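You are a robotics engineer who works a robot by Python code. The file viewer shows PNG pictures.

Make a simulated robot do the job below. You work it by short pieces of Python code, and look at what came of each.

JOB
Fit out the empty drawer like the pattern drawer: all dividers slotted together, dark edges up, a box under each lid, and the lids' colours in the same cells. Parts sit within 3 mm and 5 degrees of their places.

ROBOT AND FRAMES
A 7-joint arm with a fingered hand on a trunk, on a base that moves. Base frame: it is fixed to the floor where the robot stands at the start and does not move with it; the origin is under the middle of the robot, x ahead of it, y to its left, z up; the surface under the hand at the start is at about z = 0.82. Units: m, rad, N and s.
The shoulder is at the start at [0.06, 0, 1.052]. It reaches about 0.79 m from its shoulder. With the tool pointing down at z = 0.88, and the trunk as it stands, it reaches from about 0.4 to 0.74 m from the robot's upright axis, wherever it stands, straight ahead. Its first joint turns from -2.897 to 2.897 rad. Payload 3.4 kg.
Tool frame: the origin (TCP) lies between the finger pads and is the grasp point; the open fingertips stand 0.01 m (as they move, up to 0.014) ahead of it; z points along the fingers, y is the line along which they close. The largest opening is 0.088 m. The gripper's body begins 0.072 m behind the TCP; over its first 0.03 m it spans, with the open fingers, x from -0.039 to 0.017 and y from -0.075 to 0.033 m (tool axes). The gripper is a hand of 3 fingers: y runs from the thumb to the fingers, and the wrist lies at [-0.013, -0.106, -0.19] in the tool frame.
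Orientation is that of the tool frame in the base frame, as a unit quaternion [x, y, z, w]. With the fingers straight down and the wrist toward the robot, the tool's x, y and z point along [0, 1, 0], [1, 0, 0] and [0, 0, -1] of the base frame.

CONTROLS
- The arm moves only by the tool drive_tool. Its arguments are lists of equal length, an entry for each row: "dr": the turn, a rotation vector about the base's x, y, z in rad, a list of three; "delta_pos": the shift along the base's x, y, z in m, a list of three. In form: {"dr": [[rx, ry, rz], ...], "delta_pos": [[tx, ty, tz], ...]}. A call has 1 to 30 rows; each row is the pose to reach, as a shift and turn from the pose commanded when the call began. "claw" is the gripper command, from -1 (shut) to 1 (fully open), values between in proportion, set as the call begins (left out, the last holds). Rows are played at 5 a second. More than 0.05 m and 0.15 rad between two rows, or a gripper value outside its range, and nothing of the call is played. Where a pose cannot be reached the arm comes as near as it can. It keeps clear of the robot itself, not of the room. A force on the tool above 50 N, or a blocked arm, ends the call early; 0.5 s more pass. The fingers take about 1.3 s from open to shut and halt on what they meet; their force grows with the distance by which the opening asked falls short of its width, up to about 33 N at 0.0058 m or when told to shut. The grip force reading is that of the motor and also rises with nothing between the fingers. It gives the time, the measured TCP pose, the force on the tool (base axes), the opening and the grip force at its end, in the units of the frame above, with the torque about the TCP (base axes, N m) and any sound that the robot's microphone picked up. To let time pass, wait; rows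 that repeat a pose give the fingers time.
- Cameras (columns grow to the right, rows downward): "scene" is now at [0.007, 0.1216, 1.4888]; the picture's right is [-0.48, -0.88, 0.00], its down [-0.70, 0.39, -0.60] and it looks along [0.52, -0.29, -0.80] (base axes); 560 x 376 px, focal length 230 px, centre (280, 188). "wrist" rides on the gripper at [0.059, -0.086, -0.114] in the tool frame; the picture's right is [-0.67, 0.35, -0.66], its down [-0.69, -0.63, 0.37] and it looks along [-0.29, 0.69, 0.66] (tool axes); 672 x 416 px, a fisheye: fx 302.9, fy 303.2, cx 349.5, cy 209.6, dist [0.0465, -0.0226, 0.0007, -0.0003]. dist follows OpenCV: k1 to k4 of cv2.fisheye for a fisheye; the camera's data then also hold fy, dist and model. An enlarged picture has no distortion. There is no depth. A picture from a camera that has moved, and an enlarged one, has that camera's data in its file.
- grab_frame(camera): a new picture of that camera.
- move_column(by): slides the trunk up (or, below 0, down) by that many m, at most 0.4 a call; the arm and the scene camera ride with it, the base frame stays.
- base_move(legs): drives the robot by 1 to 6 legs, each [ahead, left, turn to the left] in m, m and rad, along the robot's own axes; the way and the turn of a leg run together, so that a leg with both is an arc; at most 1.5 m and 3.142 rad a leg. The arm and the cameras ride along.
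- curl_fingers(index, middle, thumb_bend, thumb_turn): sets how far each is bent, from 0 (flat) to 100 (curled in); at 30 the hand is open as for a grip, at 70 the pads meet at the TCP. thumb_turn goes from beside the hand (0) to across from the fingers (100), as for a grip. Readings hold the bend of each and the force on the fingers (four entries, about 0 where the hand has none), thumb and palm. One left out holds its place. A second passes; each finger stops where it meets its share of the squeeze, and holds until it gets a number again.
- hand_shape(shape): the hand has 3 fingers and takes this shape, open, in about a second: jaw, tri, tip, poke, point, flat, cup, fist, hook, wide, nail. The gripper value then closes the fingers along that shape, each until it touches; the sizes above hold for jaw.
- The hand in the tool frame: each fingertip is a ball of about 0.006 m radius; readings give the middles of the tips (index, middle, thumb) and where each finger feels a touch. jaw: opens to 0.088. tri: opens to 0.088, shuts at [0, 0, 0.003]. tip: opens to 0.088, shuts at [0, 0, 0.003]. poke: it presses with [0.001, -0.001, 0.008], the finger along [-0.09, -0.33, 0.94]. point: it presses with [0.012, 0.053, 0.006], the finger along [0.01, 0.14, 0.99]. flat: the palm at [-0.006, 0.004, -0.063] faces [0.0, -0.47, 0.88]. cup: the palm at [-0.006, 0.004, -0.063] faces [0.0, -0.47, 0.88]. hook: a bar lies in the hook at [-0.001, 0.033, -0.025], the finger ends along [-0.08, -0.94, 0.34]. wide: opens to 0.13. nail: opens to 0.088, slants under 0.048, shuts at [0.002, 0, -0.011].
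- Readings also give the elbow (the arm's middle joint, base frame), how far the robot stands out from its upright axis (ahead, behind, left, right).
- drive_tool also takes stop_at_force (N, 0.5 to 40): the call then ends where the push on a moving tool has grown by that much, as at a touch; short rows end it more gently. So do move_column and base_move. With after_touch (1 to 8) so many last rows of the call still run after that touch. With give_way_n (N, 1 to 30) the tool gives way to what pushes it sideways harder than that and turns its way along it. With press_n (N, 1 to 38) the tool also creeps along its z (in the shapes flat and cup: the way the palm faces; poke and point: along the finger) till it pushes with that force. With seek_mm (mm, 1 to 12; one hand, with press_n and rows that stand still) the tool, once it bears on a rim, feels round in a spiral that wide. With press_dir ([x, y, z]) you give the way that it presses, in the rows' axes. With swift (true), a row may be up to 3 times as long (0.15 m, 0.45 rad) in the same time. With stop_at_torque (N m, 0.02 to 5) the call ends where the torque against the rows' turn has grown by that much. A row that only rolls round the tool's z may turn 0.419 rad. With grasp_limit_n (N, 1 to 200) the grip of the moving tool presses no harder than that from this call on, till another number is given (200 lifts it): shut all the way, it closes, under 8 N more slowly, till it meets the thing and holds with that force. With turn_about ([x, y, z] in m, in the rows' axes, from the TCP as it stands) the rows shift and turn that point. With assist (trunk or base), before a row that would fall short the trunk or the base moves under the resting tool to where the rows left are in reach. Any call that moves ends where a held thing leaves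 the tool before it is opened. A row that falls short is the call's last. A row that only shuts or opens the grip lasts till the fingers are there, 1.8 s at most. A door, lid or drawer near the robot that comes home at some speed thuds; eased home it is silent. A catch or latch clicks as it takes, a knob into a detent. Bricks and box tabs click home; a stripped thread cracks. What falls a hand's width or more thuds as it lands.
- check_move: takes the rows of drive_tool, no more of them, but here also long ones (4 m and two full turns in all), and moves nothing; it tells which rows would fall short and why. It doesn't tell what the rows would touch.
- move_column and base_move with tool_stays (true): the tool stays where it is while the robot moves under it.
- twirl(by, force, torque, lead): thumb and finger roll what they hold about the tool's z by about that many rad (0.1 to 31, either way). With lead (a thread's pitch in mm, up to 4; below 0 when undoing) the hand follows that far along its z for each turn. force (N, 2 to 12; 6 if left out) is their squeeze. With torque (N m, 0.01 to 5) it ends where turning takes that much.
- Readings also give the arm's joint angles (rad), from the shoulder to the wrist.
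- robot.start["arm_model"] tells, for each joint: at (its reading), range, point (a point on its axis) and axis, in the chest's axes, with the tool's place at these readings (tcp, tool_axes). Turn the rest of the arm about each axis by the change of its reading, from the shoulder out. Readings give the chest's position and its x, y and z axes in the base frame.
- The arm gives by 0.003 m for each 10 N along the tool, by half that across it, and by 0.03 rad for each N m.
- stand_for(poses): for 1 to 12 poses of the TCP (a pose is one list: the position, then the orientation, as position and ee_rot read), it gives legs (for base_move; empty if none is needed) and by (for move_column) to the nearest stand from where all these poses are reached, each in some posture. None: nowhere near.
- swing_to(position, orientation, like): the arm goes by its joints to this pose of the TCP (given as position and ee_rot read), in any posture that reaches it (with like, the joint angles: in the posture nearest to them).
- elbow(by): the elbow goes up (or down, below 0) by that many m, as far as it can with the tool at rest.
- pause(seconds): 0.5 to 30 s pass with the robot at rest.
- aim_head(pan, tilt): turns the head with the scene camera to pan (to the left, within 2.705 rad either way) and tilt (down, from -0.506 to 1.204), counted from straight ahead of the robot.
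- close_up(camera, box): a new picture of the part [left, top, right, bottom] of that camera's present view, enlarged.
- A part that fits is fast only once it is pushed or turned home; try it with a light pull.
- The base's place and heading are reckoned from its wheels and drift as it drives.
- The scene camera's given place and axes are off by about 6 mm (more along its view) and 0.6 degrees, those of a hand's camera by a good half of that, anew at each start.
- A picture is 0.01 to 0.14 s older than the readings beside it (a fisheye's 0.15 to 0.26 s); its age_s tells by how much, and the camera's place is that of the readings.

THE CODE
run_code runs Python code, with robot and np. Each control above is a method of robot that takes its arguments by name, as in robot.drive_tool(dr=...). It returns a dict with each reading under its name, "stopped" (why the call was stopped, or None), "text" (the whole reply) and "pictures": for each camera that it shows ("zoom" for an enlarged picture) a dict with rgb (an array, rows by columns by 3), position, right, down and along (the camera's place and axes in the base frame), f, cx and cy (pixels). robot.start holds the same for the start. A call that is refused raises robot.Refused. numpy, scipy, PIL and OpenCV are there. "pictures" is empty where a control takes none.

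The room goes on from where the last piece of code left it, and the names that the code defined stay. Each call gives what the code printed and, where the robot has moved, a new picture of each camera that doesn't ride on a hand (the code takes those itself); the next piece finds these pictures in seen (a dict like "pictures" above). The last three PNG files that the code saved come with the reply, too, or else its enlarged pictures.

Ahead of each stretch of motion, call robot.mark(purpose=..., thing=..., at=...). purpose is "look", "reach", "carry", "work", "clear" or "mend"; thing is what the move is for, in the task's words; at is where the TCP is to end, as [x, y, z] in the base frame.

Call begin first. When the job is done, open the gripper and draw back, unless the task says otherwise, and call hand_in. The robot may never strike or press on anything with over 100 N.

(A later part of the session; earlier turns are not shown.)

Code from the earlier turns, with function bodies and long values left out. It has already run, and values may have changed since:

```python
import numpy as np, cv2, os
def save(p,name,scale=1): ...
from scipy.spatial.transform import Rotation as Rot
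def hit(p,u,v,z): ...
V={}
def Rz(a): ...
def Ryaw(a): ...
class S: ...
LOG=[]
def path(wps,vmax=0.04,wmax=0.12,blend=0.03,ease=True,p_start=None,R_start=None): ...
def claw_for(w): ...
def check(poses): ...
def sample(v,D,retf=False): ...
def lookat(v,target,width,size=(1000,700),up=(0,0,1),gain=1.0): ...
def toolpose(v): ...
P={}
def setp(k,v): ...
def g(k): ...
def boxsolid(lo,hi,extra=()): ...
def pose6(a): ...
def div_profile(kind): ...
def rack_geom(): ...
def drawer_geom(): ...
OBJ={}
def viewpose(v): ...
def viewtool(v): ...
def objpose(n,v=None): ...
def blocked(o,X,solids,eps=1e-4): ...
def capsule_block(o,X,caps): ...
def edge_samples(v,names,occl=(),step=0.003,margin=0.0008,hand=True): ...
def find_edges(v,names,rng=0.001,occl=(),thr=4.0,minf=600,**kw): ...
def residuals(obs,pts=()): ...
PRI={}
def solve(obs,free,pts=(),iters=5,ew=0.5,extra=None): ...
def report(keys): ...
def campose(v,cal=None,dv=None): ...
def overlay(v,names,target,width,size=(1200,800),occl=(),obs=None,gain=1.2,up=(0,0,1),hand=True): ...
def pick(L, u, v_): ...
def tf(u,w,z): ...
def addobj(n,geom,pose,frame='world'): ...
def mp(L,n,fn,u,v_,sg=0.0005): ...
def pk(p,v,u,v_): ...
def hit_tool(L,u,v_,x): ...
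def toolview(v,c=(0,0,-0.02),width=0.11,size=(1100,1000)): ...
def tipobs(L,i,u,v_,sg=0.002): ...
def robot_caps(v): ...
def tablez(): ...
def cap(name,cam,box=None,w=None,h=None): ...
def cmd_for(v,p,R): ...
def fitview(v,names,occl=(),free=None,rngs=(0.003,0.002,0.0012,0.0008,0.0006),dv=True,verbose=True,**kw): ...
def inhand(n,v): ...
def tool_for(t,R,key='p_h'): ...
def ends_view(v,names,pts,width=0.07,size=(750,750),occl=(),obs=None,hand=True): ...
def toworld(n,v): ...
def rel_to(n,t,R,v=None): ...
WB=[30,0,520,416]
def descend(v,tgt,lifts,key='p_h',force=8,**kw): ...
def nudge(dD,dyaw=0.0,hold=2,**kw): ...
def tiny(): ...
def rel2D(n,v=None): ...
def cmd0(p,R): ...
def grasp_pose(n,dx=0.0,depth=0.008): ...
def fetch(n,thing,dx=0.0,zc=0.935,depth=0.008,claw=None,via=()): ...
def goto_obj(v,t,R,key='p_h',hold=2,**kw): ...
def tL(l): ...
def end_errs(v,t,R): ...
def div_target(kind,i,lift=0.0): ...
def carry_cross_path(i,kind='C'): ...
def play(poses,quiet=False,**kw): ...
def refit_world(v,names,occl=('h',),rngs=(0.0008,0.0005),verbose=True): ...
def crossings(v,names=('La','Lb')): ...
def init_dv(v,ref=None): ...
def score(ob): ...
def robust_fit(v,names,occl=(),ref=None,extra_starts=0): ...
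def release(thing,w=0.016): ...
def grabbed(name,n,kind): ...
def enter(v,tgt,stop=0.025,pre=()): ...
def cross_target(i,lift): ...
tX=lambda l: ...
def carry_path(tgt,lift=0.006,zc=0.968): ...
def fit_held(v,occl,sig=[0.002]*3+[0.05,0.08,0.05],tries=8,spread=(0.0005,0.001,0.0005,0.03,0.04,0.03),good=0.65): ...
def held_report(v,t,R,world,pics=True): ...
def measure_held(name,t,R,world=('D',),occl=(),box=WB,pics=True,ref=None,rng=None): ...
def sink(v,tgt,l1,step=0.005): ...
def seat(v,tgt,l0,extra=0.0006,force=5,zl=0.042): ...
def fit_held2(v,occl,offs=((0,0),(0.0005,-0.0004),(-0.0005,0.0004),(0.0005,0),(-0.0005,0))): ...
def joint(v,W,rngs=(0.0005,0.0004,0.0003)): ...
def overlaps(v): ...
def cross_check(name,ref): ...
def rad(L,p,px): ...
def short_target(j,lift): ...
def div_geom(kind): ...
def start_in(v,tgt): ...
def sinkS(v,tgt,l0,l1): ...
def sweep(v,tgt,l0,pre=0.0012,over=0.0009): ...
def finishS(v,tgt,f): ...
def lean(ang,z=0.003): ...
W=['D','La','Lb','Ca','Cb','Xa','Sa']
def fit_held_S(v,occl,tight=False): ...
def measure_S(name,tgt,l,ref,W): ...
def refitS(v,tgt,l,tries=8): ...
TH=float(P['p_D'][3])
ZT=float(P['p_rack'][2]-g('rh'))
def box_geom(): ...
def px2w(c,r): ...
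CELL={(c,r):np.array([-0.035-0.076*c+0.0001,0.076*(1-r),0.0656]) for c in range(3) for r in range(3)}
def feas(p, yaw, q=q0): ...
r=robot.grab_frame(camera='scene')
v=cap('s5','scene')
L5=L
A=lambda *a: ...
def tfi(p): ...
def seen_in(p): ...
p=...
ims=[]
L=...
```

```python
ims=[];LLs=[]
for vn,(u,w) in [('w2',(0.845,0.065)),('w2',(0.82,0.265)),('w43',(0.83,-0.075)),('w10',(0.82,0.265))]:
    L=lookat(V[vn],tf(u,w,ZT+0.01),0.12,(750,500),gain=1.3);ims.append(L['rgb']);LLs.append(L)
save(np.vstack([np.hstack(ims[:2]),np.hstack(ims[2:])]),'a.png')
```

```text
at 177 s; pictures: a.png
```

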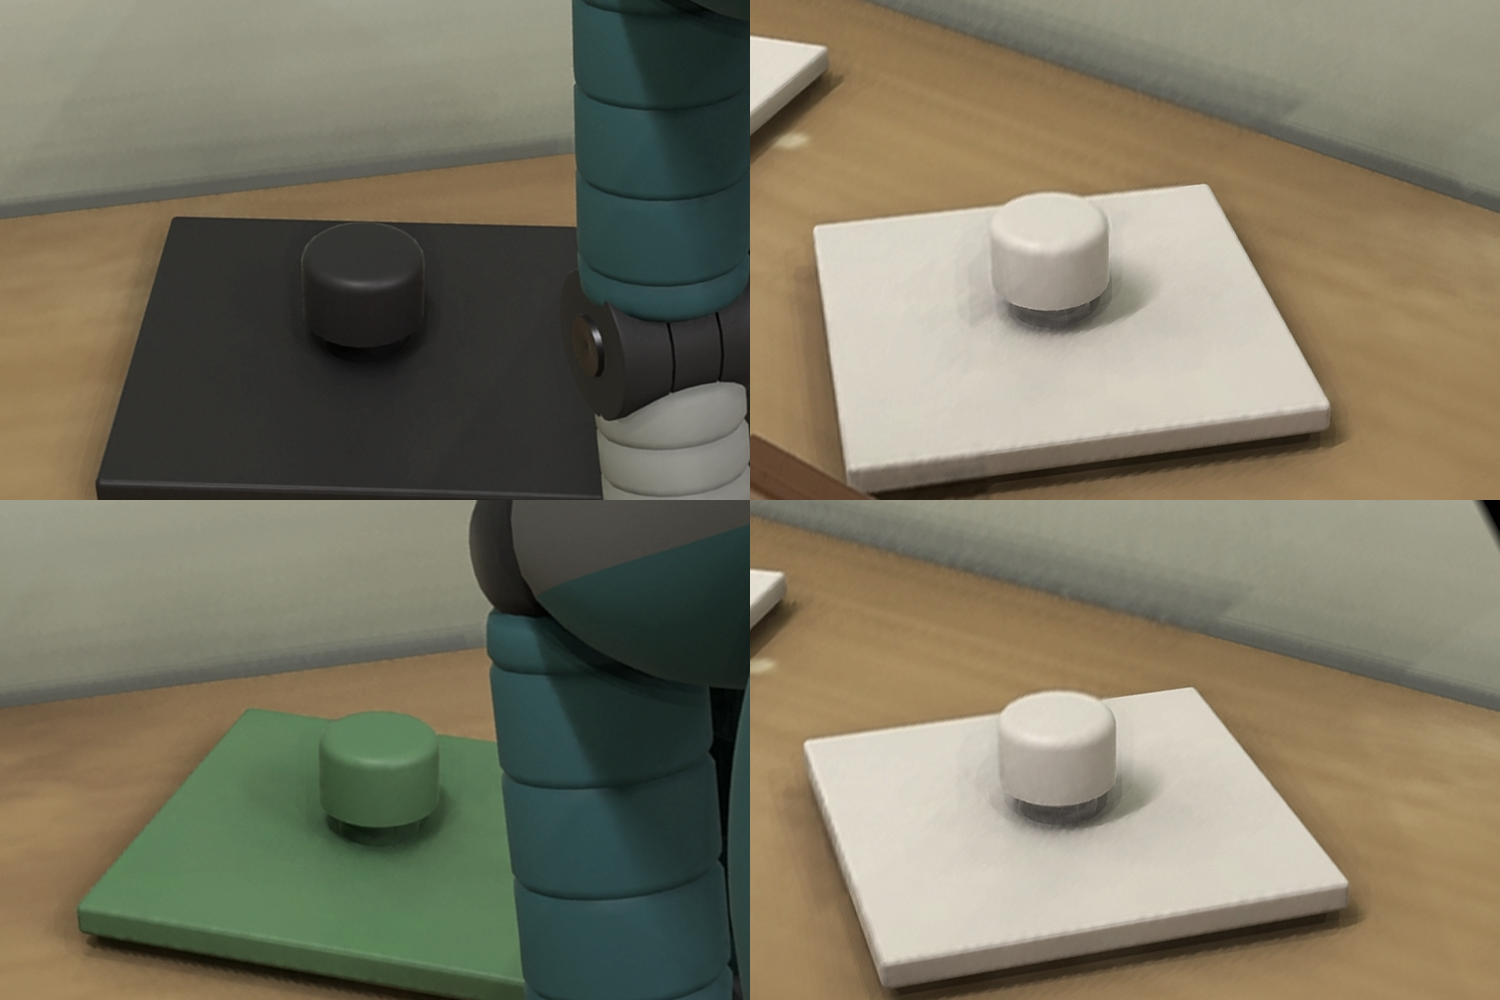

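```python
setp('lid',[0.034,0.004,0.009,0.005,0.016])  # half, thickness, knob radius, head bottom, head top
def lid_geom():
    a,t,r,h0,h1=P['lid'];E=[];C=[(-1,-1),(1,-1),(1,1),(-1,1)];N=24
    ang=np.arange(N)*2*np.pi/N;nr=[(np.array([np.cos(x+np.pi/N),np.sin(x+np.pi/N),0])) for x in ang]
    sol=[boxsolid([-a,-a,0],[a,a,t]),boxsolid([-r,-r,-h1],[r,r,-h0],[(list(n),r*np.cos(np.pi/N)-0.0001) for n in nr])]
    for i in range(4):
        c,d=np.array(C[i]),np.array(C[(i+1)%4]);n=[*((c+d)/2),0]
        E.append(([*(c*a),0],[*(d*a),0],'any',None))
        E.append(([*(c*a),t],[*(d*a),t],'face',(n,)))
    for i in range(N):
        c=r*np.array([np.cos(ang[i]),np.sin(ang[i])]);d=r*np.array([np.cos(ang[(i+1)%N]),np.sin(ang[(i+1)%N])])
        E.append(([*c,-h1+0.002],[*c,-h0],'sil',(nr[i-1],nr[i])))
    for i in range(0,N,2):
        c=r*1.02*np.array([np.cos(ang[i]),np.sin(ang[i])]);d=r*1.02*np.array([np.cos(ang[(i+2)%N]),np.sin(ang[(i+2)%N])])
        E.append(([*c,-h0],[*d,-h0],'face',([*(c+d),0],)))
    return sol,E
v=V['s5'];ZL=ZT+0.007
cs={'Wa':((0.835,0.40),[(197,257),(538,251),(556,461),(200,467)]),'Wb':((0.83,0.265),[(338,200),(565,356),(300,497),(78,336)]),
    'Kf':((0.86,0.065),[(202,250),(532,293),(472,485),(120,452)]),'Gf':((0.84,-0.075),[(263,228),(579,302),(462,492),(126,418)])}
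for n,((u,w),c) in cs.items():
    L=lookat(v,tf(u,w,ZT+0.01),0.14,(700,500));X=np.array([hit(L,*A(*q),ZL) for q in c]);d=(X[1]-X[0])+(X[2]-X[3]);yaw=np.arctan2(d[1],d[0]);yaw=(yaw-TH+np.pi/4)%(np.pi/2)-np.pi/4+TH
    addobj(n,lid_geom,[*X.mean(0),yaw,0,0]);print(n,P['p_'+n],np.linalg.norm(X-np.roll(X,1,0),axis=1))
for n,c in {'Gn':[(603,47),(688,73),(665,149),(576,116)],'Kn':[(623,172),(679,239),(607,289),(550,216)]}.items():
    X=np.array([hit(L5,*A(*q),ZL) for q in c]);d=(X[1]-X[0])+(X[2]-X[3]);yaw=np.arctan2(d[1],d[0]);yaw=(yaw-TH+np.pi/4)%(np.pi/2)-np.pi/4+TH
    addobj(n,lid_geom,[*X.mean(0),yaw,0,0]);print(n,P['p_'+n],np.linalg.norm(X-np.roll(X,1,0),axis=1))
LN=['Wa','Wb','Kf','Gf','Gn','Kn']
fr={'p_'+n:[0.003,0.003,0,0.05,0,0] for n in LN};fr['lid']=[0.001,0.001,0.001,0.002,0]
for rng in (0.0015,0.001,0.0008,0.0006):
    ob=find_edges(v,LN,rng);print(solve(ob,fr))
report(fr)
for n in LN: print(n,tfi(P['p_'+n][:3]),P['p_'+n][3]-TH)
ims=[overlay(v,[n],P['p_'+n][:3],0.115,(500,450),obs=ob)['rgb'] for n in LN]
save(np.vstack([np.hstack(ims[:3]),np.hstack(ims[3:])]),'a.png')
```

```text
Wa [ 0.8901  0.0844  0.8284 -0.0089  0.      0.    ] [0.0684 0.0685 0.0686 0.068 ]
Wb [ 0.8451 -0.0267  0.8284 -1.0351  0.      0.    ] [0.0681 0.0681 0.0674 0.0664]
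Kf [ 0.7994 -0.2182  0.8284 -0.5939  0.      0.    ] [0.0668 0.0675 0.0623 0.068 ]
Gf [ 0.7354 -0.3442  0.8284 -0.9281  0.      0.    ] [0.0673 0.0677 0.0647 0.0684]
Gn [ 0.4873  0.0976  0.8284 -0.2483  0.      0.    ] [0.0638 0.0671 0.0691 0.0701]
Kn [ 0.3762  0.1085  0.8284 -0.8833  0.      0.    ] [0.0664 0.0662 0.0685 0.0688]
(816, 0.22675956437680755, 0.9276960784313726)
(813, 0.18776496138636653, 0.995079950799508)
(816, 0.17509742292831912, 0.9975490196078431)
(815, 0.17301354603385938, 0.9975460122699387)
p_Wa       [ 0.8904  0.0847  0.8284 -0.0084  0.      0.    ] +- [0.0003 0.0002 0.     0.0082 0.     0.    ]
p_Wb       [ 0.8449 -0.0268  0.8284 -1.0364  0.      0.    ] +- [0.0002 0.0002 0.     0.0079 0.     0.    ]
p_Kf       [ 0.7983 -0.2172  0.8284 -0.6247  0.      0.    ] +- [0.0002 0.0002 0.     0.0082 0.     0.    ]
p_Gf       [ 0.7354 -0.3436  0.8284 -0.9546  0.      0.    ] +- [0.0002 0.0002 0.     0.0082 0.     0.    ]
p_Gn       [ 0.4865  0.0988  0.8284 -0.2739  0.      0.    ] +- [0.0002 0.0001 0.     0.0058 0.     0.    ]
p_Kn       [ 0.376   0.1093  0.8284 -0.8856  0.      0.    ] +- [0.0001 0.0001 0.     0.0048 0.     0.    ]
lid        [0.0341 0.0039 0.009  0.0056 0.016 ] +- [0.0001 0.0002 0.0001 0.0003 0.    ]
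Wa [0.8066 0.3864 0.8284] 0.34347962752927325
Wb [0.8024 0.266  0.8284] -0.6844959026832516
Kf [0.8243 0.0712 0.8284] -0.272768084199504
Gf [ 0.8087 -0.0691  0.8284] -0.6026966358973034
Gn [0.4226 0.2605 0.8284] 0.07793960514442866
Kn [0.3153 0.2322 0.8284] -0.5336936924149709
at 177 s; pictures: a.png
```

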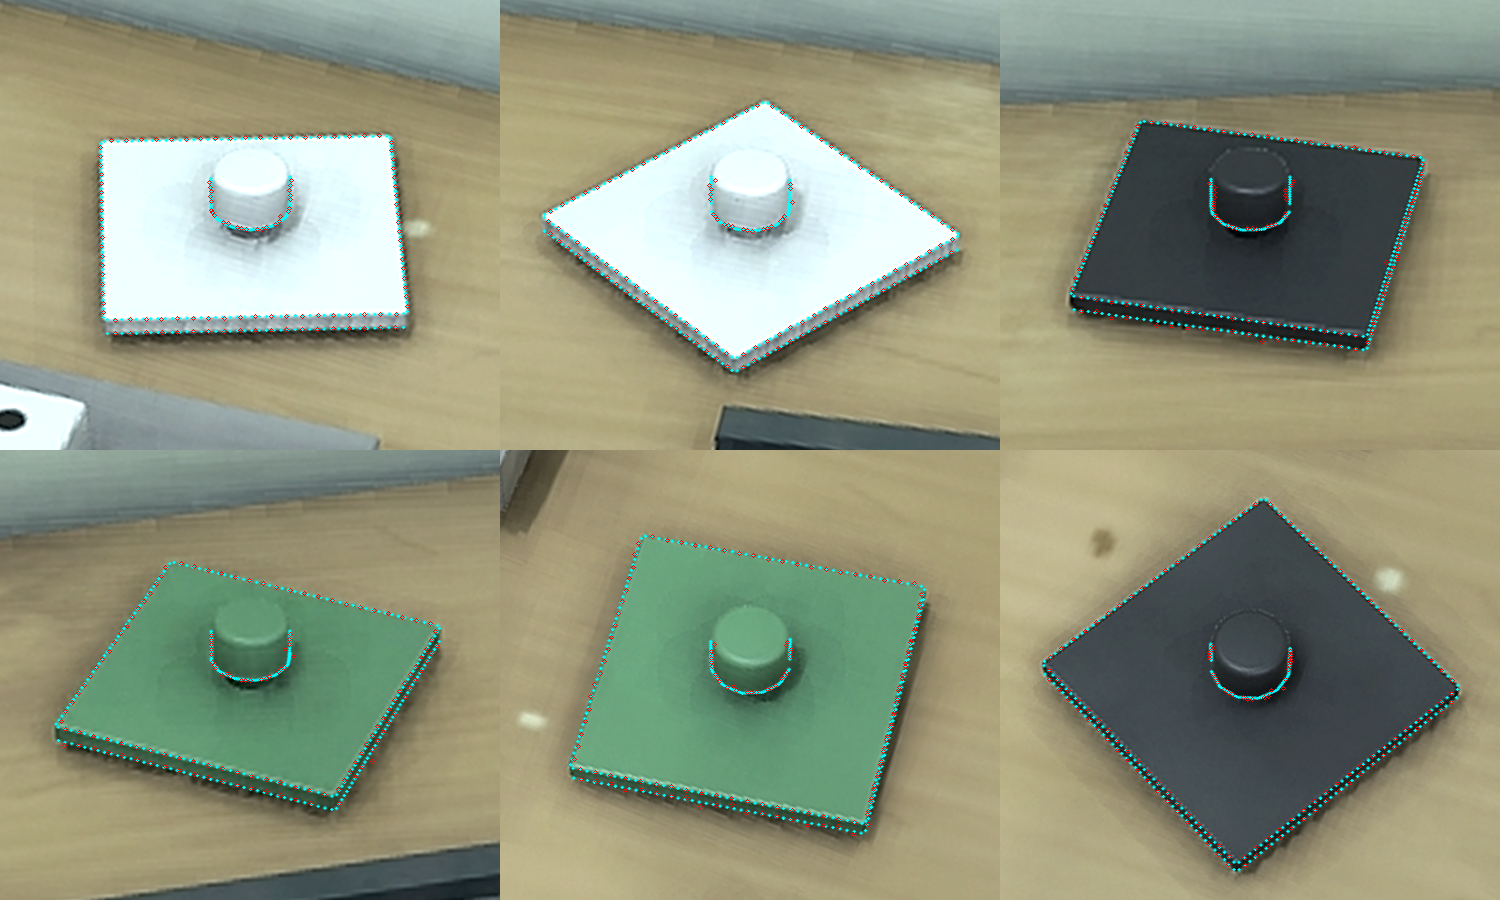

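```python
PH_BOX=np.array([-0.001,0.002,0.027,np.pi/4+0.033,0,0])
OBJ['h']['geom']=box_geom;P['p_h'][:]=PH_BOX;PRI.pop('p_h',None)
def boxgrip(n,k):
    a=P['p_'+n];P['p_h'][:]=PH_BOX
    return cmd0(*tool_for(a[:3],Ryaw(a[3]+k*np.pi/2)))
pg,Rg=boxgrip('B6',-1);print(pg,np.arctan2(Rg[1,1],Rg[0,1]))
pl,Rl=lean(-0.075)
up=np.array([0,0,1.0])
ps1=[(S.p,S.R),((S.p+pl)/2,Rot.from_matrix([S.R,Rl]).mean().as_matrix()),(pl,Rl)]+path([(pl+up*0.07,Rl)],vmax=0.025,p_start=pl,R_start=Rl,ease=False)
ps2=path([(np.r_[pg[:2],0.935]+[0.005,0.04,0],Rg),(pg+up*0.04,Rg),(pg,Rg)],vmax=0.035,blend=0.03,p_start=ps1[-1][0],R_start=Rl)
print(len(ps1),len(ps2),check(ps1+ps2))
for p,R in ps2: print(p)
tiny()
```

```text
[ 0.1733 -0.6012  0.8484] -0.39907000972003975
6 9 every row is in reach
fingertips at the last pose, as now bent (base frame): [[0.182, -0.598, 0.846], [0.177, -0.611, 0.847], [0.169, -0.598, 0.847]]
[ 0.2024 -0.4149  0.9367]
[ 0.1979 -0.4422  0.9364]
[ 0.1922 -0.4763  0.936 ]
[ 0.1866 -0.5105  0.9356]
[ 0.181  -0.5446  0.934 ]
[ 0.1766 -0.5747  0.9185]
[ 0.1741 -0.5947  0.8906]
[ 0.1733 -0.6012  0.864 ]
[ 0.1733 -0.6012  0.8484]
at 177 s; pictures: scene, z.png
```

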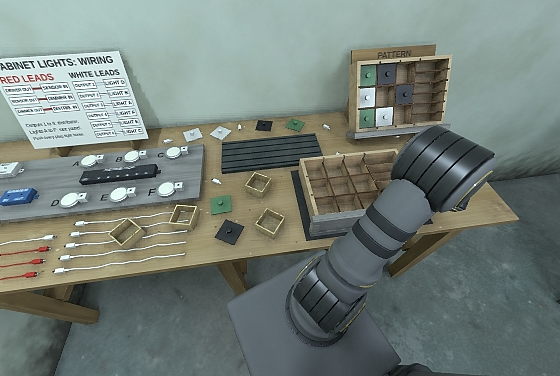

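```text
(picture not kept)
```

```python
robot.mark(purpose='clear',thing='short divider',at=[float(x) for x in ps1[-1][0]])
r=play(ps1,claw=claw_for(0.013))
if not r['stopped']:
    robot.mark(purpose='reach',thing='box',at=[float(x) for x in pg])
    ps2=path([(np.r_[pg[:2],0.935]+[0.005,0.04,0],Rg),(pg+up*0.045,Rg),(pg,Rg)],vmax=0.03,blend=0.025)
    r=play(ps2+[ps2[-1]]*2,claw=claw_for(0.032))
v=cap('w65','wrist',WB)
print(S.last['fingertips'],S.last['chest position'])
P['dv_w65'][:]=init_dv(v)
save(overlay(v,['B6'],P['p_B6'][:3]+[0,0,0.03],0.14,(1200,900)),'a.png');save(v['full'],'b.png')
```

```text
time_s 179.8 | position [0.2085, -0.3987, 0.9365] | ee_rot [0.808, 0.589, -0.013, 0.0] | contact_force [0.6, -0.4, -0.3] | wrist_torque [0.0, 0.0, 0.01] | opening 0.0145 | grasp_force 0.0 | finger forces [0.0, 0.0, 0.0, 0.0, 0.1, 0.0] | joint angles [1.22, 0.311, -0.25, 1.916, 0.913, 0.841, -1.745] | stopped None
time_s 182.4 | position [0.1766, -0.6013, 0.8512] | ee_rot [0.834, 0.551, 0.0, 0.006] | contact_force [-0.5, 0.7, 3.6] | wrist_torque [0.0, 0.06, 0.01] | opening 0.0326 | grasp_force 0.1 | finger forces [0.7, 1.3, 0.1, 0.0, 3.3, 0.0] | joint angles [1.48, 1.335, -0.253, 0.485, 0.92, 1.155, -1.422] | stopped None
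[[0.0045, 0.0219, 0.0028], [-0.0094, 0.022, 0.0025], [0.0, -0.0219, 0.0023]] [-0.0012, -0.0004, 1.0529]
at 182 s; pictures: scene, a.png, b.png
```

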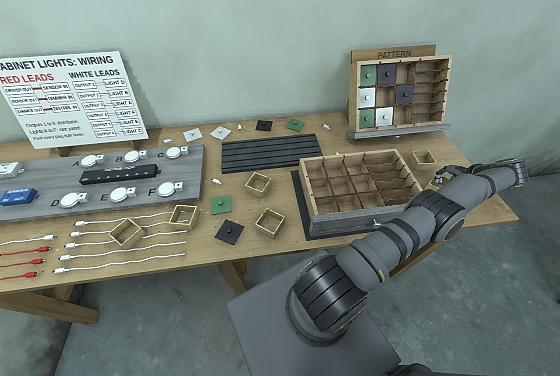

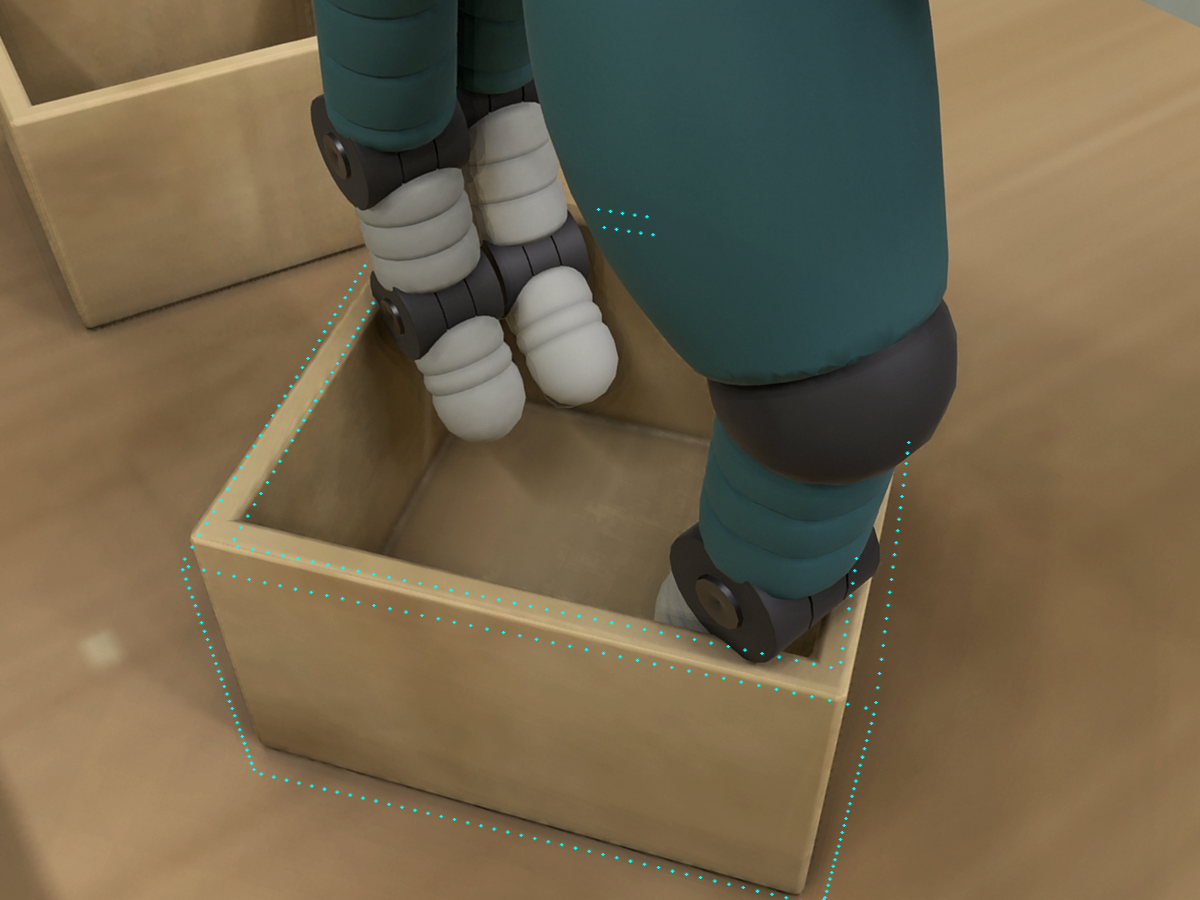

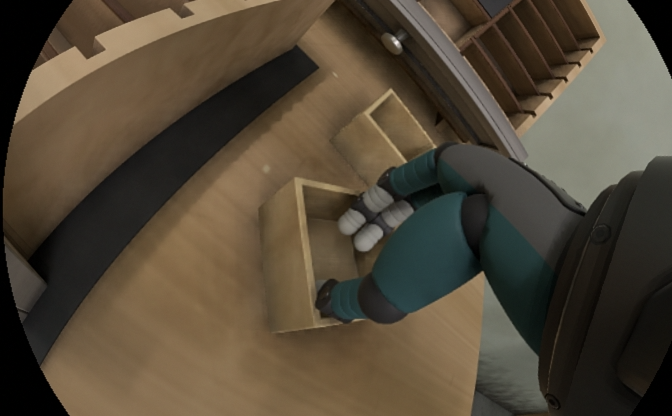

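```python
print({k:S.last[k] for k in ['touch','finger forces','bend','fingertips','mean force']})
ob=robust_fit(v,['B6','B5','D'],extra_starts=2)
ob=fitview(v,['B6','B5','D'],free={'p_B6':[0.003,0.003,0.0003,0.05,0.02,0.02]},rngs=(0.003,0.002,0.001,0.0006))
print(inhand('B6',v),viewtool(v)[0],S.p)
save(overlay(v,['B6','B5','D'],P['p_B6'][:3]+[0,0,0.03],0.2,(1200,900),obs=ob),'a.png')
v2=cap('s6','scene',[410,140,500,210],30,24)
save(lookat(v2,P['p_B6'][:3]+[0,0,0.05],0.16,(1000,900),gain=1.4),'b.png')
```

```text
{'touch': [[0.0099, 0.0346, -0.0089], [-0.0132, 0.0387, -0.0081], [-0.0007, -0.0341, -0.009]], 'finger forces': [0.7, 1.3, 0.1, 0.0, 3.3, 0.0], 'bend': [56.0, 56.0, 55.0, 100.0], 'fingertips': [[0.0045, 0.0219, 0.0028], [-0.0094, 0.022, 0.0025], [0.0, -0.0219, 0.0023]], 'mean force': [-0.3, 0.49, 1.94]}
   start 103 0.607 [ 0.001  -0.0023  0.0006 -0.0002  0.0015 -0.004 ]
   start 108 0.811 [-0.0045 -0.0029  0.0014 -0.0026  0.0033 -0.002 ]
   start 243 0.376 [ 0.002  -0.0009  0.0014  0.0014  0.0005 -0.0009]
   start 98 0.681 [ 0.0058  0.0031  0.0061 -0.0001  0.0022 -0.0024]
   start 147 0.618 [ 0.005  -0.0044 -0.0001 -0.0009  0.0015 -0.0017]
w65 (468, 0.408319216080121, 0.9423076923076923) {'B6': 54, 'B5': 159, 'D': 255}
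p_B6       [ 0.1755 -0.6035  0.8213  0.2989  0.0071 -0.0033] +- [0.0003 0.0003 0.0002 0.0046 0.0066 0.0056]
dv_w65     [ 0.0018 -0.001   0.0015  0.0014  0.0005 -0.0009] +- [0.0005 0.0005 0.0005 0.0001 0.0001 0.0001]
[-0.0026 -0.001   0.0292 -0.6977  0.0133  0.0031] [ 0.1772 -0.6014  0.8505] [ 0.1733 -0.6012  0.8484]
at 182 s; pictures: a.png, b.png
```

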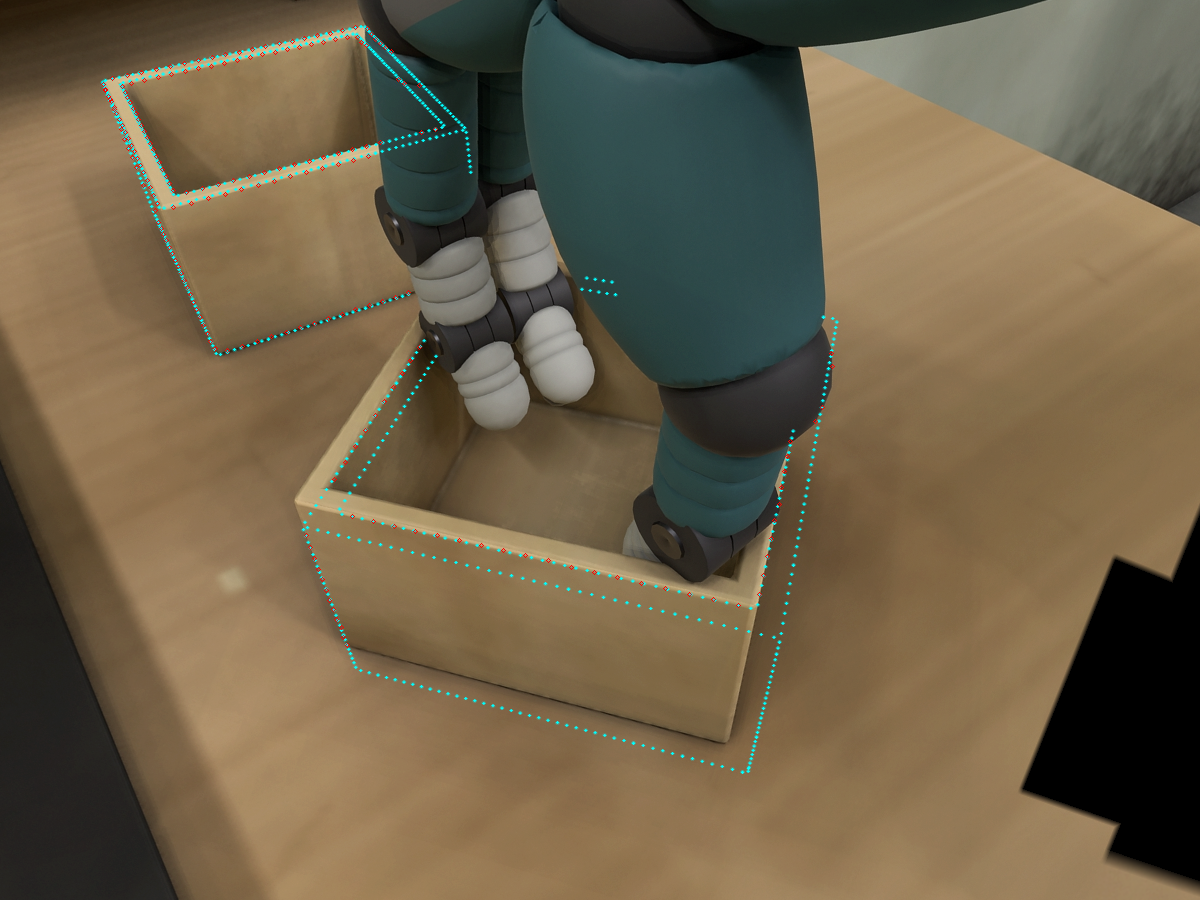

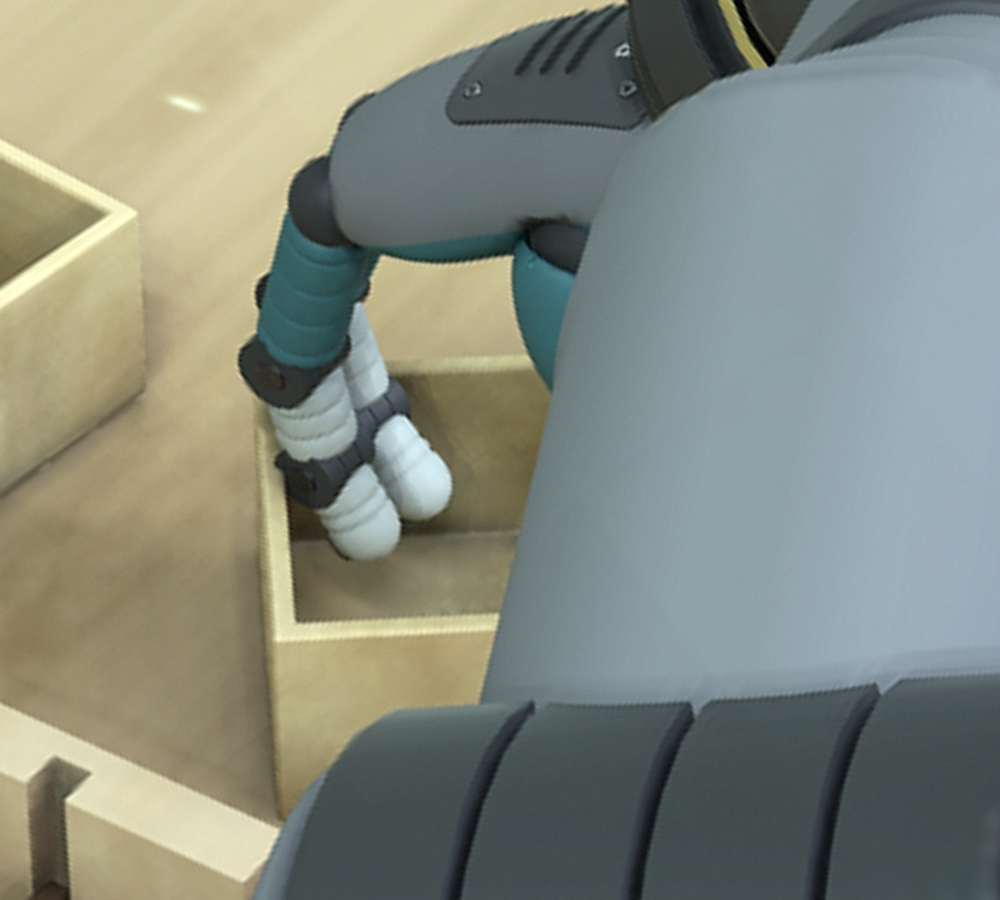

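```python
P['p_B6'][:]=[0.1755+0.0045,-0.6035-0.003,ZT,0.3533,0,0]
ob=fitview(v,['B6','B5','D'],free={'p_B6':[0.003,0.003,0.0003,0.05,0.01,0.01]},rngs=(0.0015,0.001,0.0007,0.0005))
print(inhand('B6',v))
save(overlay(v,['B6'],P['p_B6'][:3]+[0,0,0.03],0.14,(1000,800),obs=ob),'a.png')
p0=S.p.copy();R_=S.R.copy()
robot.mark(purpose='reach',thing='box',at=[float(x) for x in p0-up*0.009])
r=play([(p0,R_),(p0-up*0.004,R_),(p0-up*0.009,R_),(p0-up*0.009,R_)],claw=claw_for(0.014))
print(S.last['touch'],S.last['fingertips'])
r=play([(S.p,S.R)]*3,claw=claw_for(0.027))
print(S.last['touch'],S.last['fingertips'])
v=cap('w66','wrist',WB);P['dv_w66'][:]=init_dv(v,V['w65'])
save(overlay(v,['B6'],P['p_B6'][:3]+[0,0,0.03],0.14,(1000,800)),'b.png')
```

```text
w65 (529, 0.3645916062812628, 0.9659735349716446) {'B6': 120, 'B5': 153, 'D': 256}
p_B6       [ 0.1804 -0.6062  0.8212  0.3008  0.0012 -0.0062] +- [0.0002 0.0001 0.0002 0.0033 0.0036 0.0026]
dv_w65     [ 0.0021 -0.0008  0.0015  0.0014  0.0004 -0.0009] +- [0.0005 0.0005 0.0005 0.0001 0.0001 0.0001]
[-0.0032  0.0045  0.0293 -0.6996  0.0073  0.    ]
time_s 183.8 | position [0.1788, -0.6024, 0.84] | ee_rot [0.834, 0.551, 0.001, 0.004] | contact_force [0.2, -0.2, -0.5] | wrist_torque [-0.01, 0.0, -0.02] | opening 0.0115 | grasp_force 0.1 | finger forces [0.0, 0.0, 0.0, 0.0, 0.0, 0.1] | joint angles [1.48, 1.351, -0.248, 0.489, 0.922, 1.14, -1.435] | stopped None
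OFF by [ 0.0055 -0.0012  0.0006] 0.008134153525900325
489, 0.922, 1.14, -1.435]
elbow: [0.0745, -0.2586, 1.0792]
joints allow a turn about the tool's z of: [2.094, 0.0]
trunk travel left (down, up): [-0.525, 0.065]
robot x, y, heading: [0.0003, 0.0013, -0.003]
stands out: [0.245, 0.245, 0.237, 0.634]
chest position: [-0.0018, -0.0005, 1.0505]
chest axes: [[1.0, 0.0, 0.0008], [0.0, 1.0, 0.0006], [-0.0008, -0.0006, 1.0]]
head pan, tilt: [-0.501, 0.932]
Traceback (most recent call last):
  File "code109", line 8, in <module>
    print(S.last['touch'],S.last['fingertips'])
          ~~~~~~^^^^^^^^^
KeyError: 'touch'
at 184 s; pictures: scene, a.png
```

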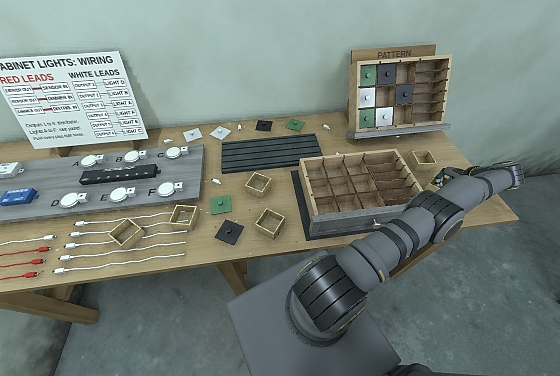

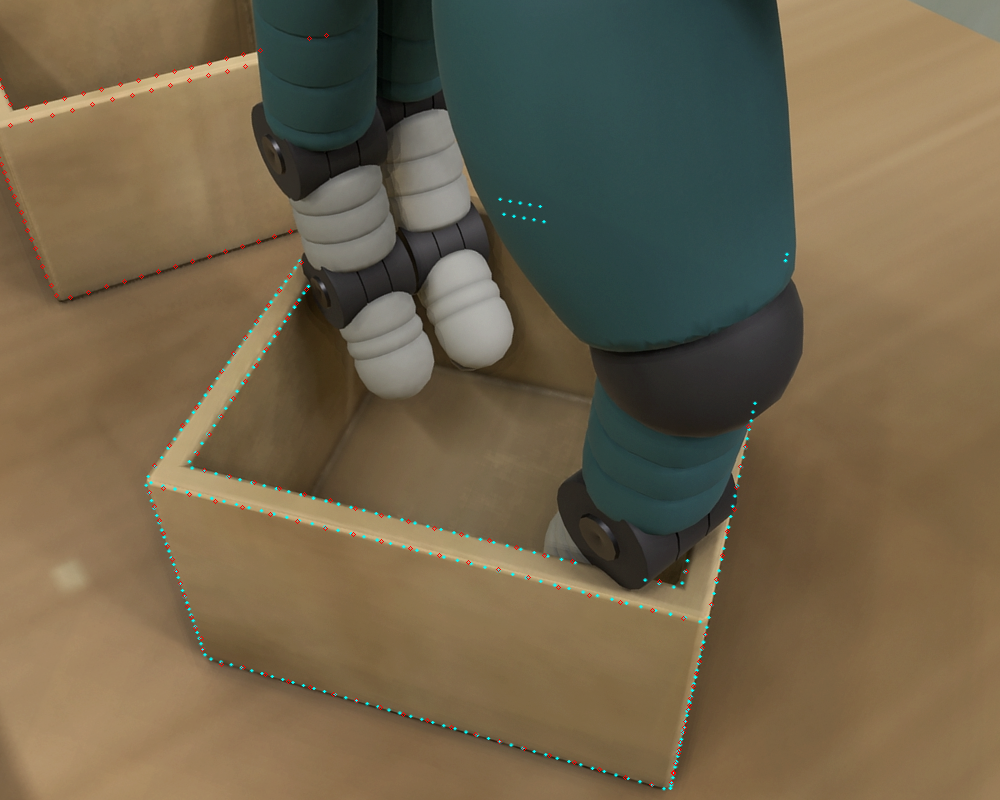

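```python
def fst(): print({k:S.last.get(k) for k in ['touch','finger forces','opening','grasp_force','mean force','fingertips']})
r=play([(S.p,S.R)]*3,claw=claw_for(0.027),quiet=True);fst()
v=cap('w66','wrist',WB);P['dv_w66'][:]=init_dv(v,V['w65'])
save(overlay(v,['B6'],P['p_B6'][:3]+[0,0,0.03],0.14,(1000,800)),'b.png')
```

```text
OFF by [ 0.0055 -0.0014  0.001 ] 0.011156321981741546
489, 0.922, 1.14, -1.435]
elbow: [0.0745, -0.2586, 1.0792]
joints allow a turn about the tool's z of: [2.094, 0.0]
trunk travel left (down, up): [-0.525, 0.065]
robot x, y, heading: [0.0003, 0.0013, -0.003]
stands out: [0.245, 0.245, 0.237, 0.637]
chest position: [-0.0018, -0.0004, 1.0505]
chest axes: [[1.0, 0.0, 0.0008], [0.0, 1.0, 0.0006], [-0.0008, -0.0006, 1.0]]
head pan, tilt: [-0.501, 0.932]
{'touch': [[0.0101, 0.0326, -0.0195], [-0.0135, 0.0408, -0.0194], [-0.0014, -0.0318, -0.0198]], 'finger forces': [7.5, 5.1, 0.1, 0.0, 12.0, 0.0], 'opening': 0.0251, 'grasp_force': 0.0, 'mean force': [-0.09, 0.17, 0.14], 'fingertips': [[0.0049, 0.0176, 0.0031], [-0.0083, 0.0189, 0.0025], [0.0009, -0.0166, 0.0014]]}
at 186 s; pictures: scene, b.png
```

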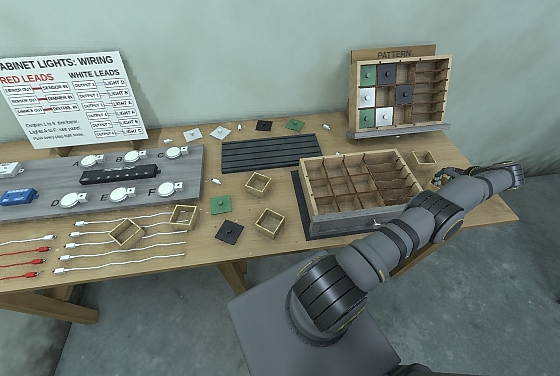

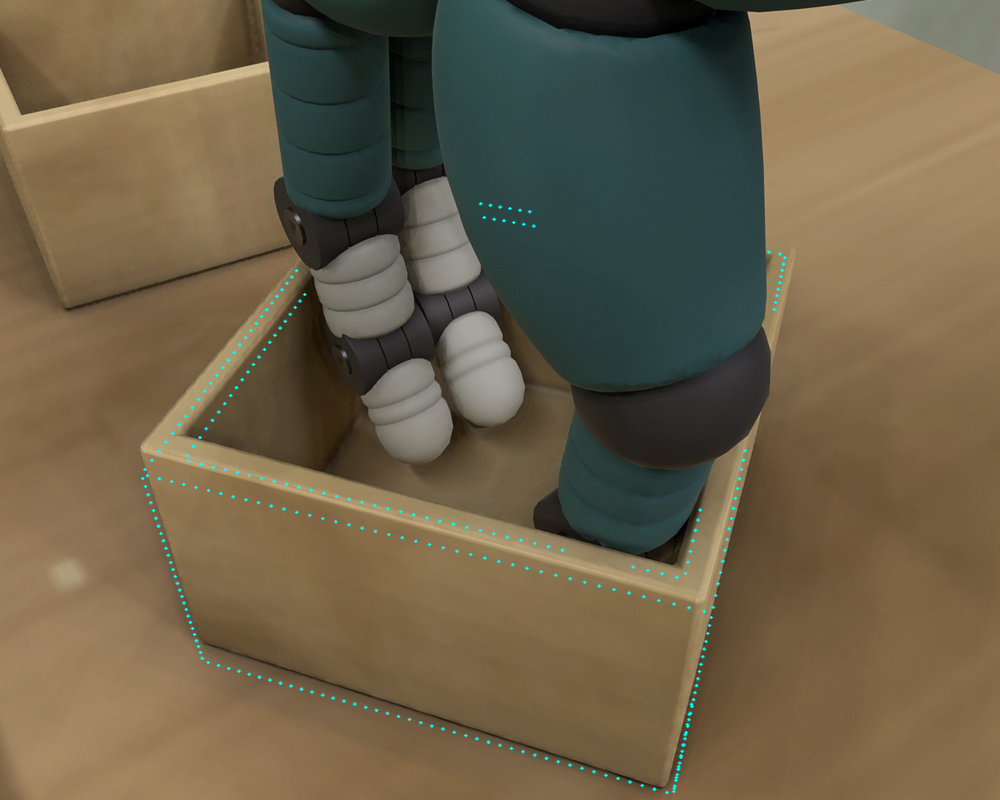

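```python
ob=fitview(v,['B6','B5','D'],free={'p_B6':[0.003,0.003,0.0003,0.05,0.01,0.01]},rngs=(0.002,0.0015,0.001,0.0007,0.0005))
a=inhand('B6',v);print(a);a[3]+=np.pi/2
P['p_h'][:]=[a[0],a[1],a[2],a[3],0,0]
def celltgt(k,l,d=(0,0)):
    t,R=objpose('D');return t+R@(CELL[k]+[d[0],d[1],-l]),R
def holding(): 
    f=S.last['finger forces'];return f[4]>3 and f[0]+f[1]>3
ph,Rh=cmd0(*tool_for(*celltgt((2,1),0.045+0.010)));print(ph)
robot.mark(purpose='carry',thing='box',at=[float(x) for x in ph-up*0.055])
p0=S.p.copy()
r=play([(p0+up*z,S.R) for z in (0.004,0.012,0.025)],quiet=True);fst()
if holding():
    ps=path([(np.r_[p0[:2],0.95]+[0.01,0.015,0],S.R),(np.r_[ph[:2],0.95],Rh),(ph,Rh)],vmax=0.03,wmax=0.11,blend=0.03)
    for p,R in ps: print(p)
    r=play(ps+[ps[-1]]*2);fst()
    v=cap('w67','wrist',WB);P['dv_w67'][:]=init_dv(v)
    save(overlay(v,['h']+W,celltgt((2,1),0.05)[0],0.2,(1300,1000)),'b.png')
```

```text
w66 (432, 0.4221012235806054, 0.9467592592592593) {'B6': 131, 'B5': 153, 'D': 148}
p_B6       [ 0.1812 -0.6067  0.8211  0.2683 -0.0075 -0.0063] +- [0.0001 0.0001 0.0002 0.0024 0.003  0.0026]
dv_w66     [ 0.0011 -0.0009  0.0012  0.0009  0.0011  0.0006] +- [0.0006 0.0007 0.0007 0.0001 0.0002 0.0001]
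[-0.0036  0.0046  0.018  -0.6674 -0.001   0.001 ]
[ 0.296  -0.3539  0.9046]
{'touch': [[0.01, 0.0334, -0.0192], [-0.0138, 0.0404, -0.0189], [-0.0005, -0.0327, -0.0199]], 'finger forces': [14.3, 9.2, 0.0, 0.0, 18.6, 0.0], 'opening': 0.0231, 'grasp_force': 0.0, 'mean force': None, 'fingertips': [[0.0056, 0.0186, 0.0025], [-0.0085, 0.0178, 0.0031], [-0.0002, -0.0189, 0.0027]]}
[ 0.1748 -0.599   0.8775]
[ 0.1775 -0.5949  0.9008]
[ 0.1813 -0.589   0.9297]
[ 0.1912 -0.5699  0.9485]
[ 0.2041 -0.5433  0.95  ]
[ 0.217  -0.5166  0.95  ]
[ 0.23 -0.49  0.95]
[ 0.2429 -0.4633  0.95  ]
[ 0.2559 -0.4366  0.95  ]
[ 0.2688 -0.41    0.95  ]
[ 0.2817 -0.3833  0.95  ]
[ 0.2935 -0.3591  0.9404]
[ 0.296  -0.3539  0.918 ]
[ 0.296  -0.3539  0.9046]
time_s 190.2 | position [0.299, -0.3535, 0.9062] | ee_rot [0.49, 0.872, 0.0, 0.006] | contact_force [-0.4, 0.0, -1.1] | wrist_torque [0.0, -0.01, -0.02] | opening 0.0236 | grasp_force 0.0 | finger forces [0.0, 0.0, 0.1, 0.0, 0.1, 0.1] | joint angles [1.147, 0.592, -0.093, 1.604, 0.749, 1.206, -2.149] | stopped None
{'touch': None, 'finger forces': [0.0, 0.0, 0.1, 0.0, 0.1, 0.1], 'opening': 0.0236, 'grasp_force': 0.0, 'mean force': [-0.33, -0.1, -0.78], 'fingertips': [[0.0056, 0.0188, 0.0032], [-0.0092, 0.0209, 0.0038], [0.0007, -0.0196, 0.0031]]}
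at 190 s; pictures: scene, b.png
```

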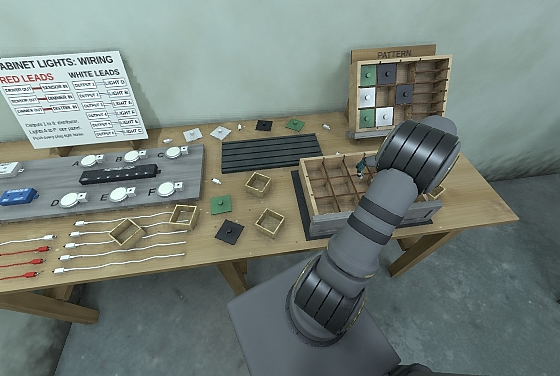

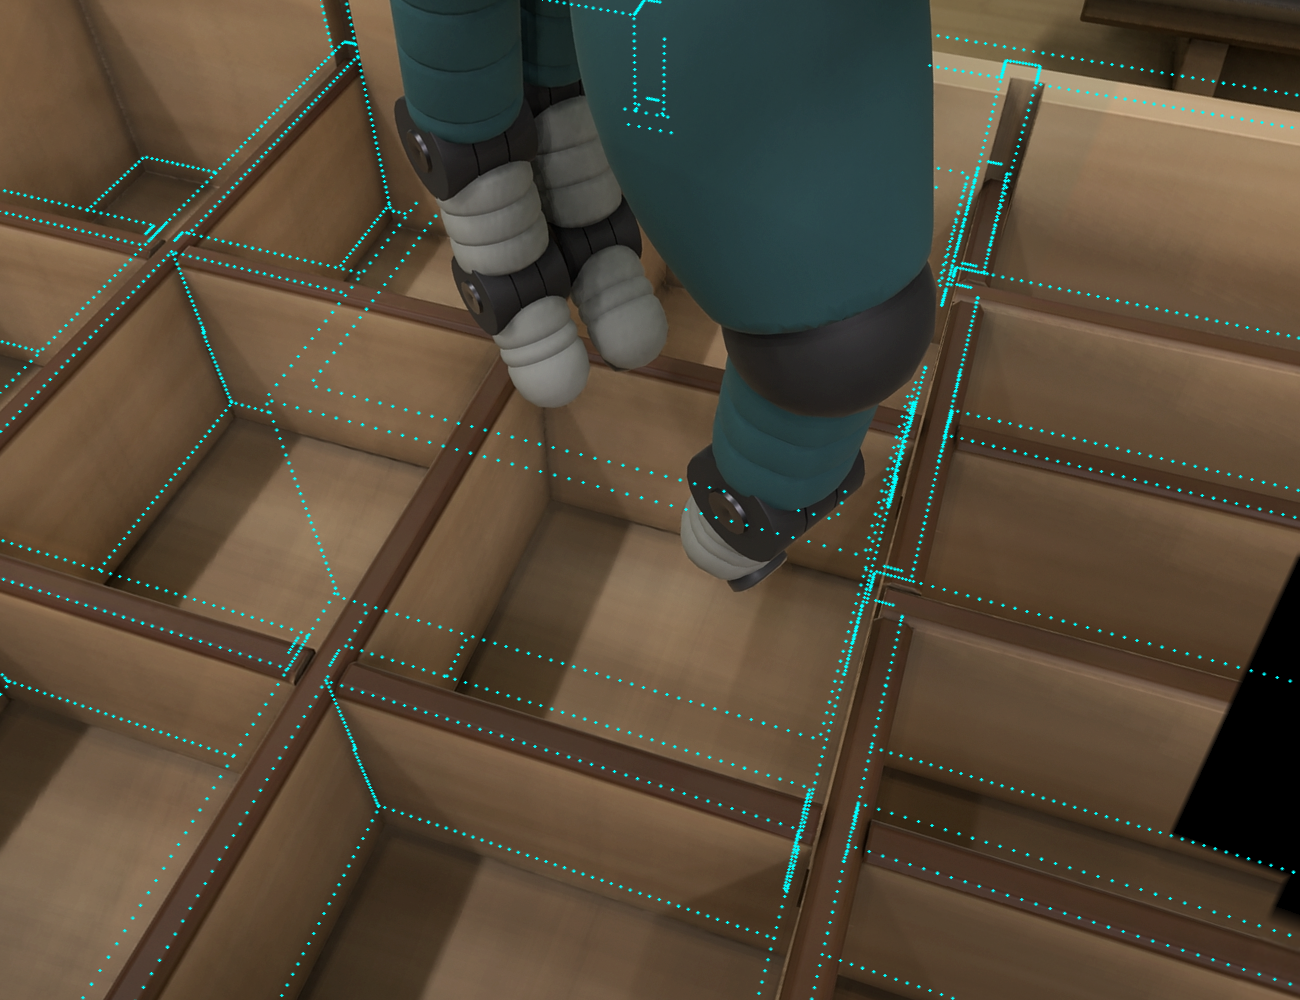

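```python
for l in LOG[-3:]: print(l['text'][:900]);print('--')
v2=cap('s7','scene',[380,130,500,230],30,25)
save(lookat(v2,P['p_B6'][:3]+[0,0,0.03],0.3,(1200,900),gain=1.3),'a.png');save(V['w67']['full'],'b.png',2)
```

```text
time_s: 185.6
position: [0.1788, -0.6026, 0.8404]
ee_rot: [0.834, 0.551, 0.0, 0.006]
contact_force: [0.1, 0.2, 0.3]
mean force: [-0.09, 0.17, 0.14]
wrist_torque: [-0.07, -0.01, 0.0]
opening: 0.0251
grasp_force: 0.0
shape: jaw
bend: [60.0, 58.0, 59.0, 100.0]
finger forces: [7.5, 5.1, 0.1, 0.0, 12.0, 0.0]
fingertips: [[0.0049, 0.0176, 0.0031], [-0.0083, 0.0189, 0.0025], [0.0009, -0.0166, 0.0014]]
touch: [[0.0101, 0.0326, -0.0195], [-0.0135, 0.0408, -0.0194], [-0.0014, -0.0318, -0.0198]]
joint angles: [1.48, 1.351, -0.248, 0.489, 0.922, 1.14, -1.435]
elbow: [0.0745, -0.2586, 1.0792]
joints allow a turn about the tool's z of: [2.094, 0.0]
trunk travel left (down, up): [-0.525, 0.065]
robot x, y, heading: [0.0003, 0.0013, -0.003]
stands out: [0.245, 0.245, 0.237, 0.637]
chest position: [-0.0018, -0.0004, 1.0505]
chest axes: [[1.0, 0.0, 0.0008], [0.0, 1.0, 0.0006], [-0.0008, -0.0006, 1.0]]
hea
--
time_s: 186.8
position: [0.1757, -0.6013, 0.8651]
ee_rot: [0.834, 0.551, 0.001, 0.004]
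contact_force: [-0.5, -0.4, -0.5]
wrist_torque: [0.02, 0.04, 0.01]
opening: 0.0231
grasp_force: 0.0
shape: jaw
bend: [59.0, 59.0, 60.0, 100.0]
finger forces: [14.3, 9.2, 0.0, 0.0, 18.6, 0.0]
fingertips: [[0.0056, 0.0186, 0.0025], [-0.0085, 0.0178, 0.0031], [-0.0002, -0.0189, 0.0027]]
touch: [[0.01, 0.0334, -0.0192], [-0.0138, 0.0404, -0.0189], [-0.0005, -0.0327, -0.0199]]
joint angles: [1.48, 1.306, -0.253, 0.492, 0.909, 1.175, -1.407]
elbow: [0.0737, -0.2579, 1.0849]
joints allow a turn about the tool's z of: [2.094, 0.0]
trunk travel left (down, up): [-0.525, 0.065]
robot x, y, heading: [0.0003, 0.0013, -0.003]
stands out: [0.245, 0.245, 0.237, 0.637]
chest position: [-0.0018, -0.0005, 1.0504]
chest axes: [[1.0, 0.0, 0.0008], [0.0, 1.0, 0.0007], [-0.0008, -0.0007, 1.0]]
head pan, tilt: [-0.501, 0.932
--
time_s: 190.2
position: [0.299, -0.3535, 0.9062]
ee_rot: [0.49, 0.872, 0.0, 0.006]
contact_force: [-0.4, 0.0, -1.1]
mean force: [-0.33, -0.1, -0.78]
wrist_torque: [0.0, -0.01, -0.02]
opening: 0.0236
grasp_force: 0.0
shape: jaw
bend: [58.0, 58.0, 60.0, 100.0]
finger forces: [0.0, 0.0, 0.1, 0.0, 0.1, 0.1]
fingertips: [[0.0056, 0.0188, 0.0032], [-0.0092, 0.0209, 0.0038], [0.0007, -0.0196, 0.0031]]
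joint angles: [1.147, 0.592, -0.093, 1.604, 0.749, 1.206, -2.149]
elbow: [0.1305, -0.161, 1.2477]
joints allow a turn about the tool's z of: [1.396, -1.92]
trunk travel left (down, up): [-0.525, 0.065]
robot x, y, heading: [0.0003, 0.0013, -0.003]
stands out: [0.351, 0.245, 0.237, 0.466]
chest position: [-0.0015, 0.0, 1.05]
chest axes: [[1.0, 0.0, 0.0006], [0.0, 1.0, 0.0002], [-0.0006, -0.0002, 1.0]]
head pan, tilt: [-0.501, 0.932]
heard: thud
--
at 190 s; pictures: a.png, b.png
```

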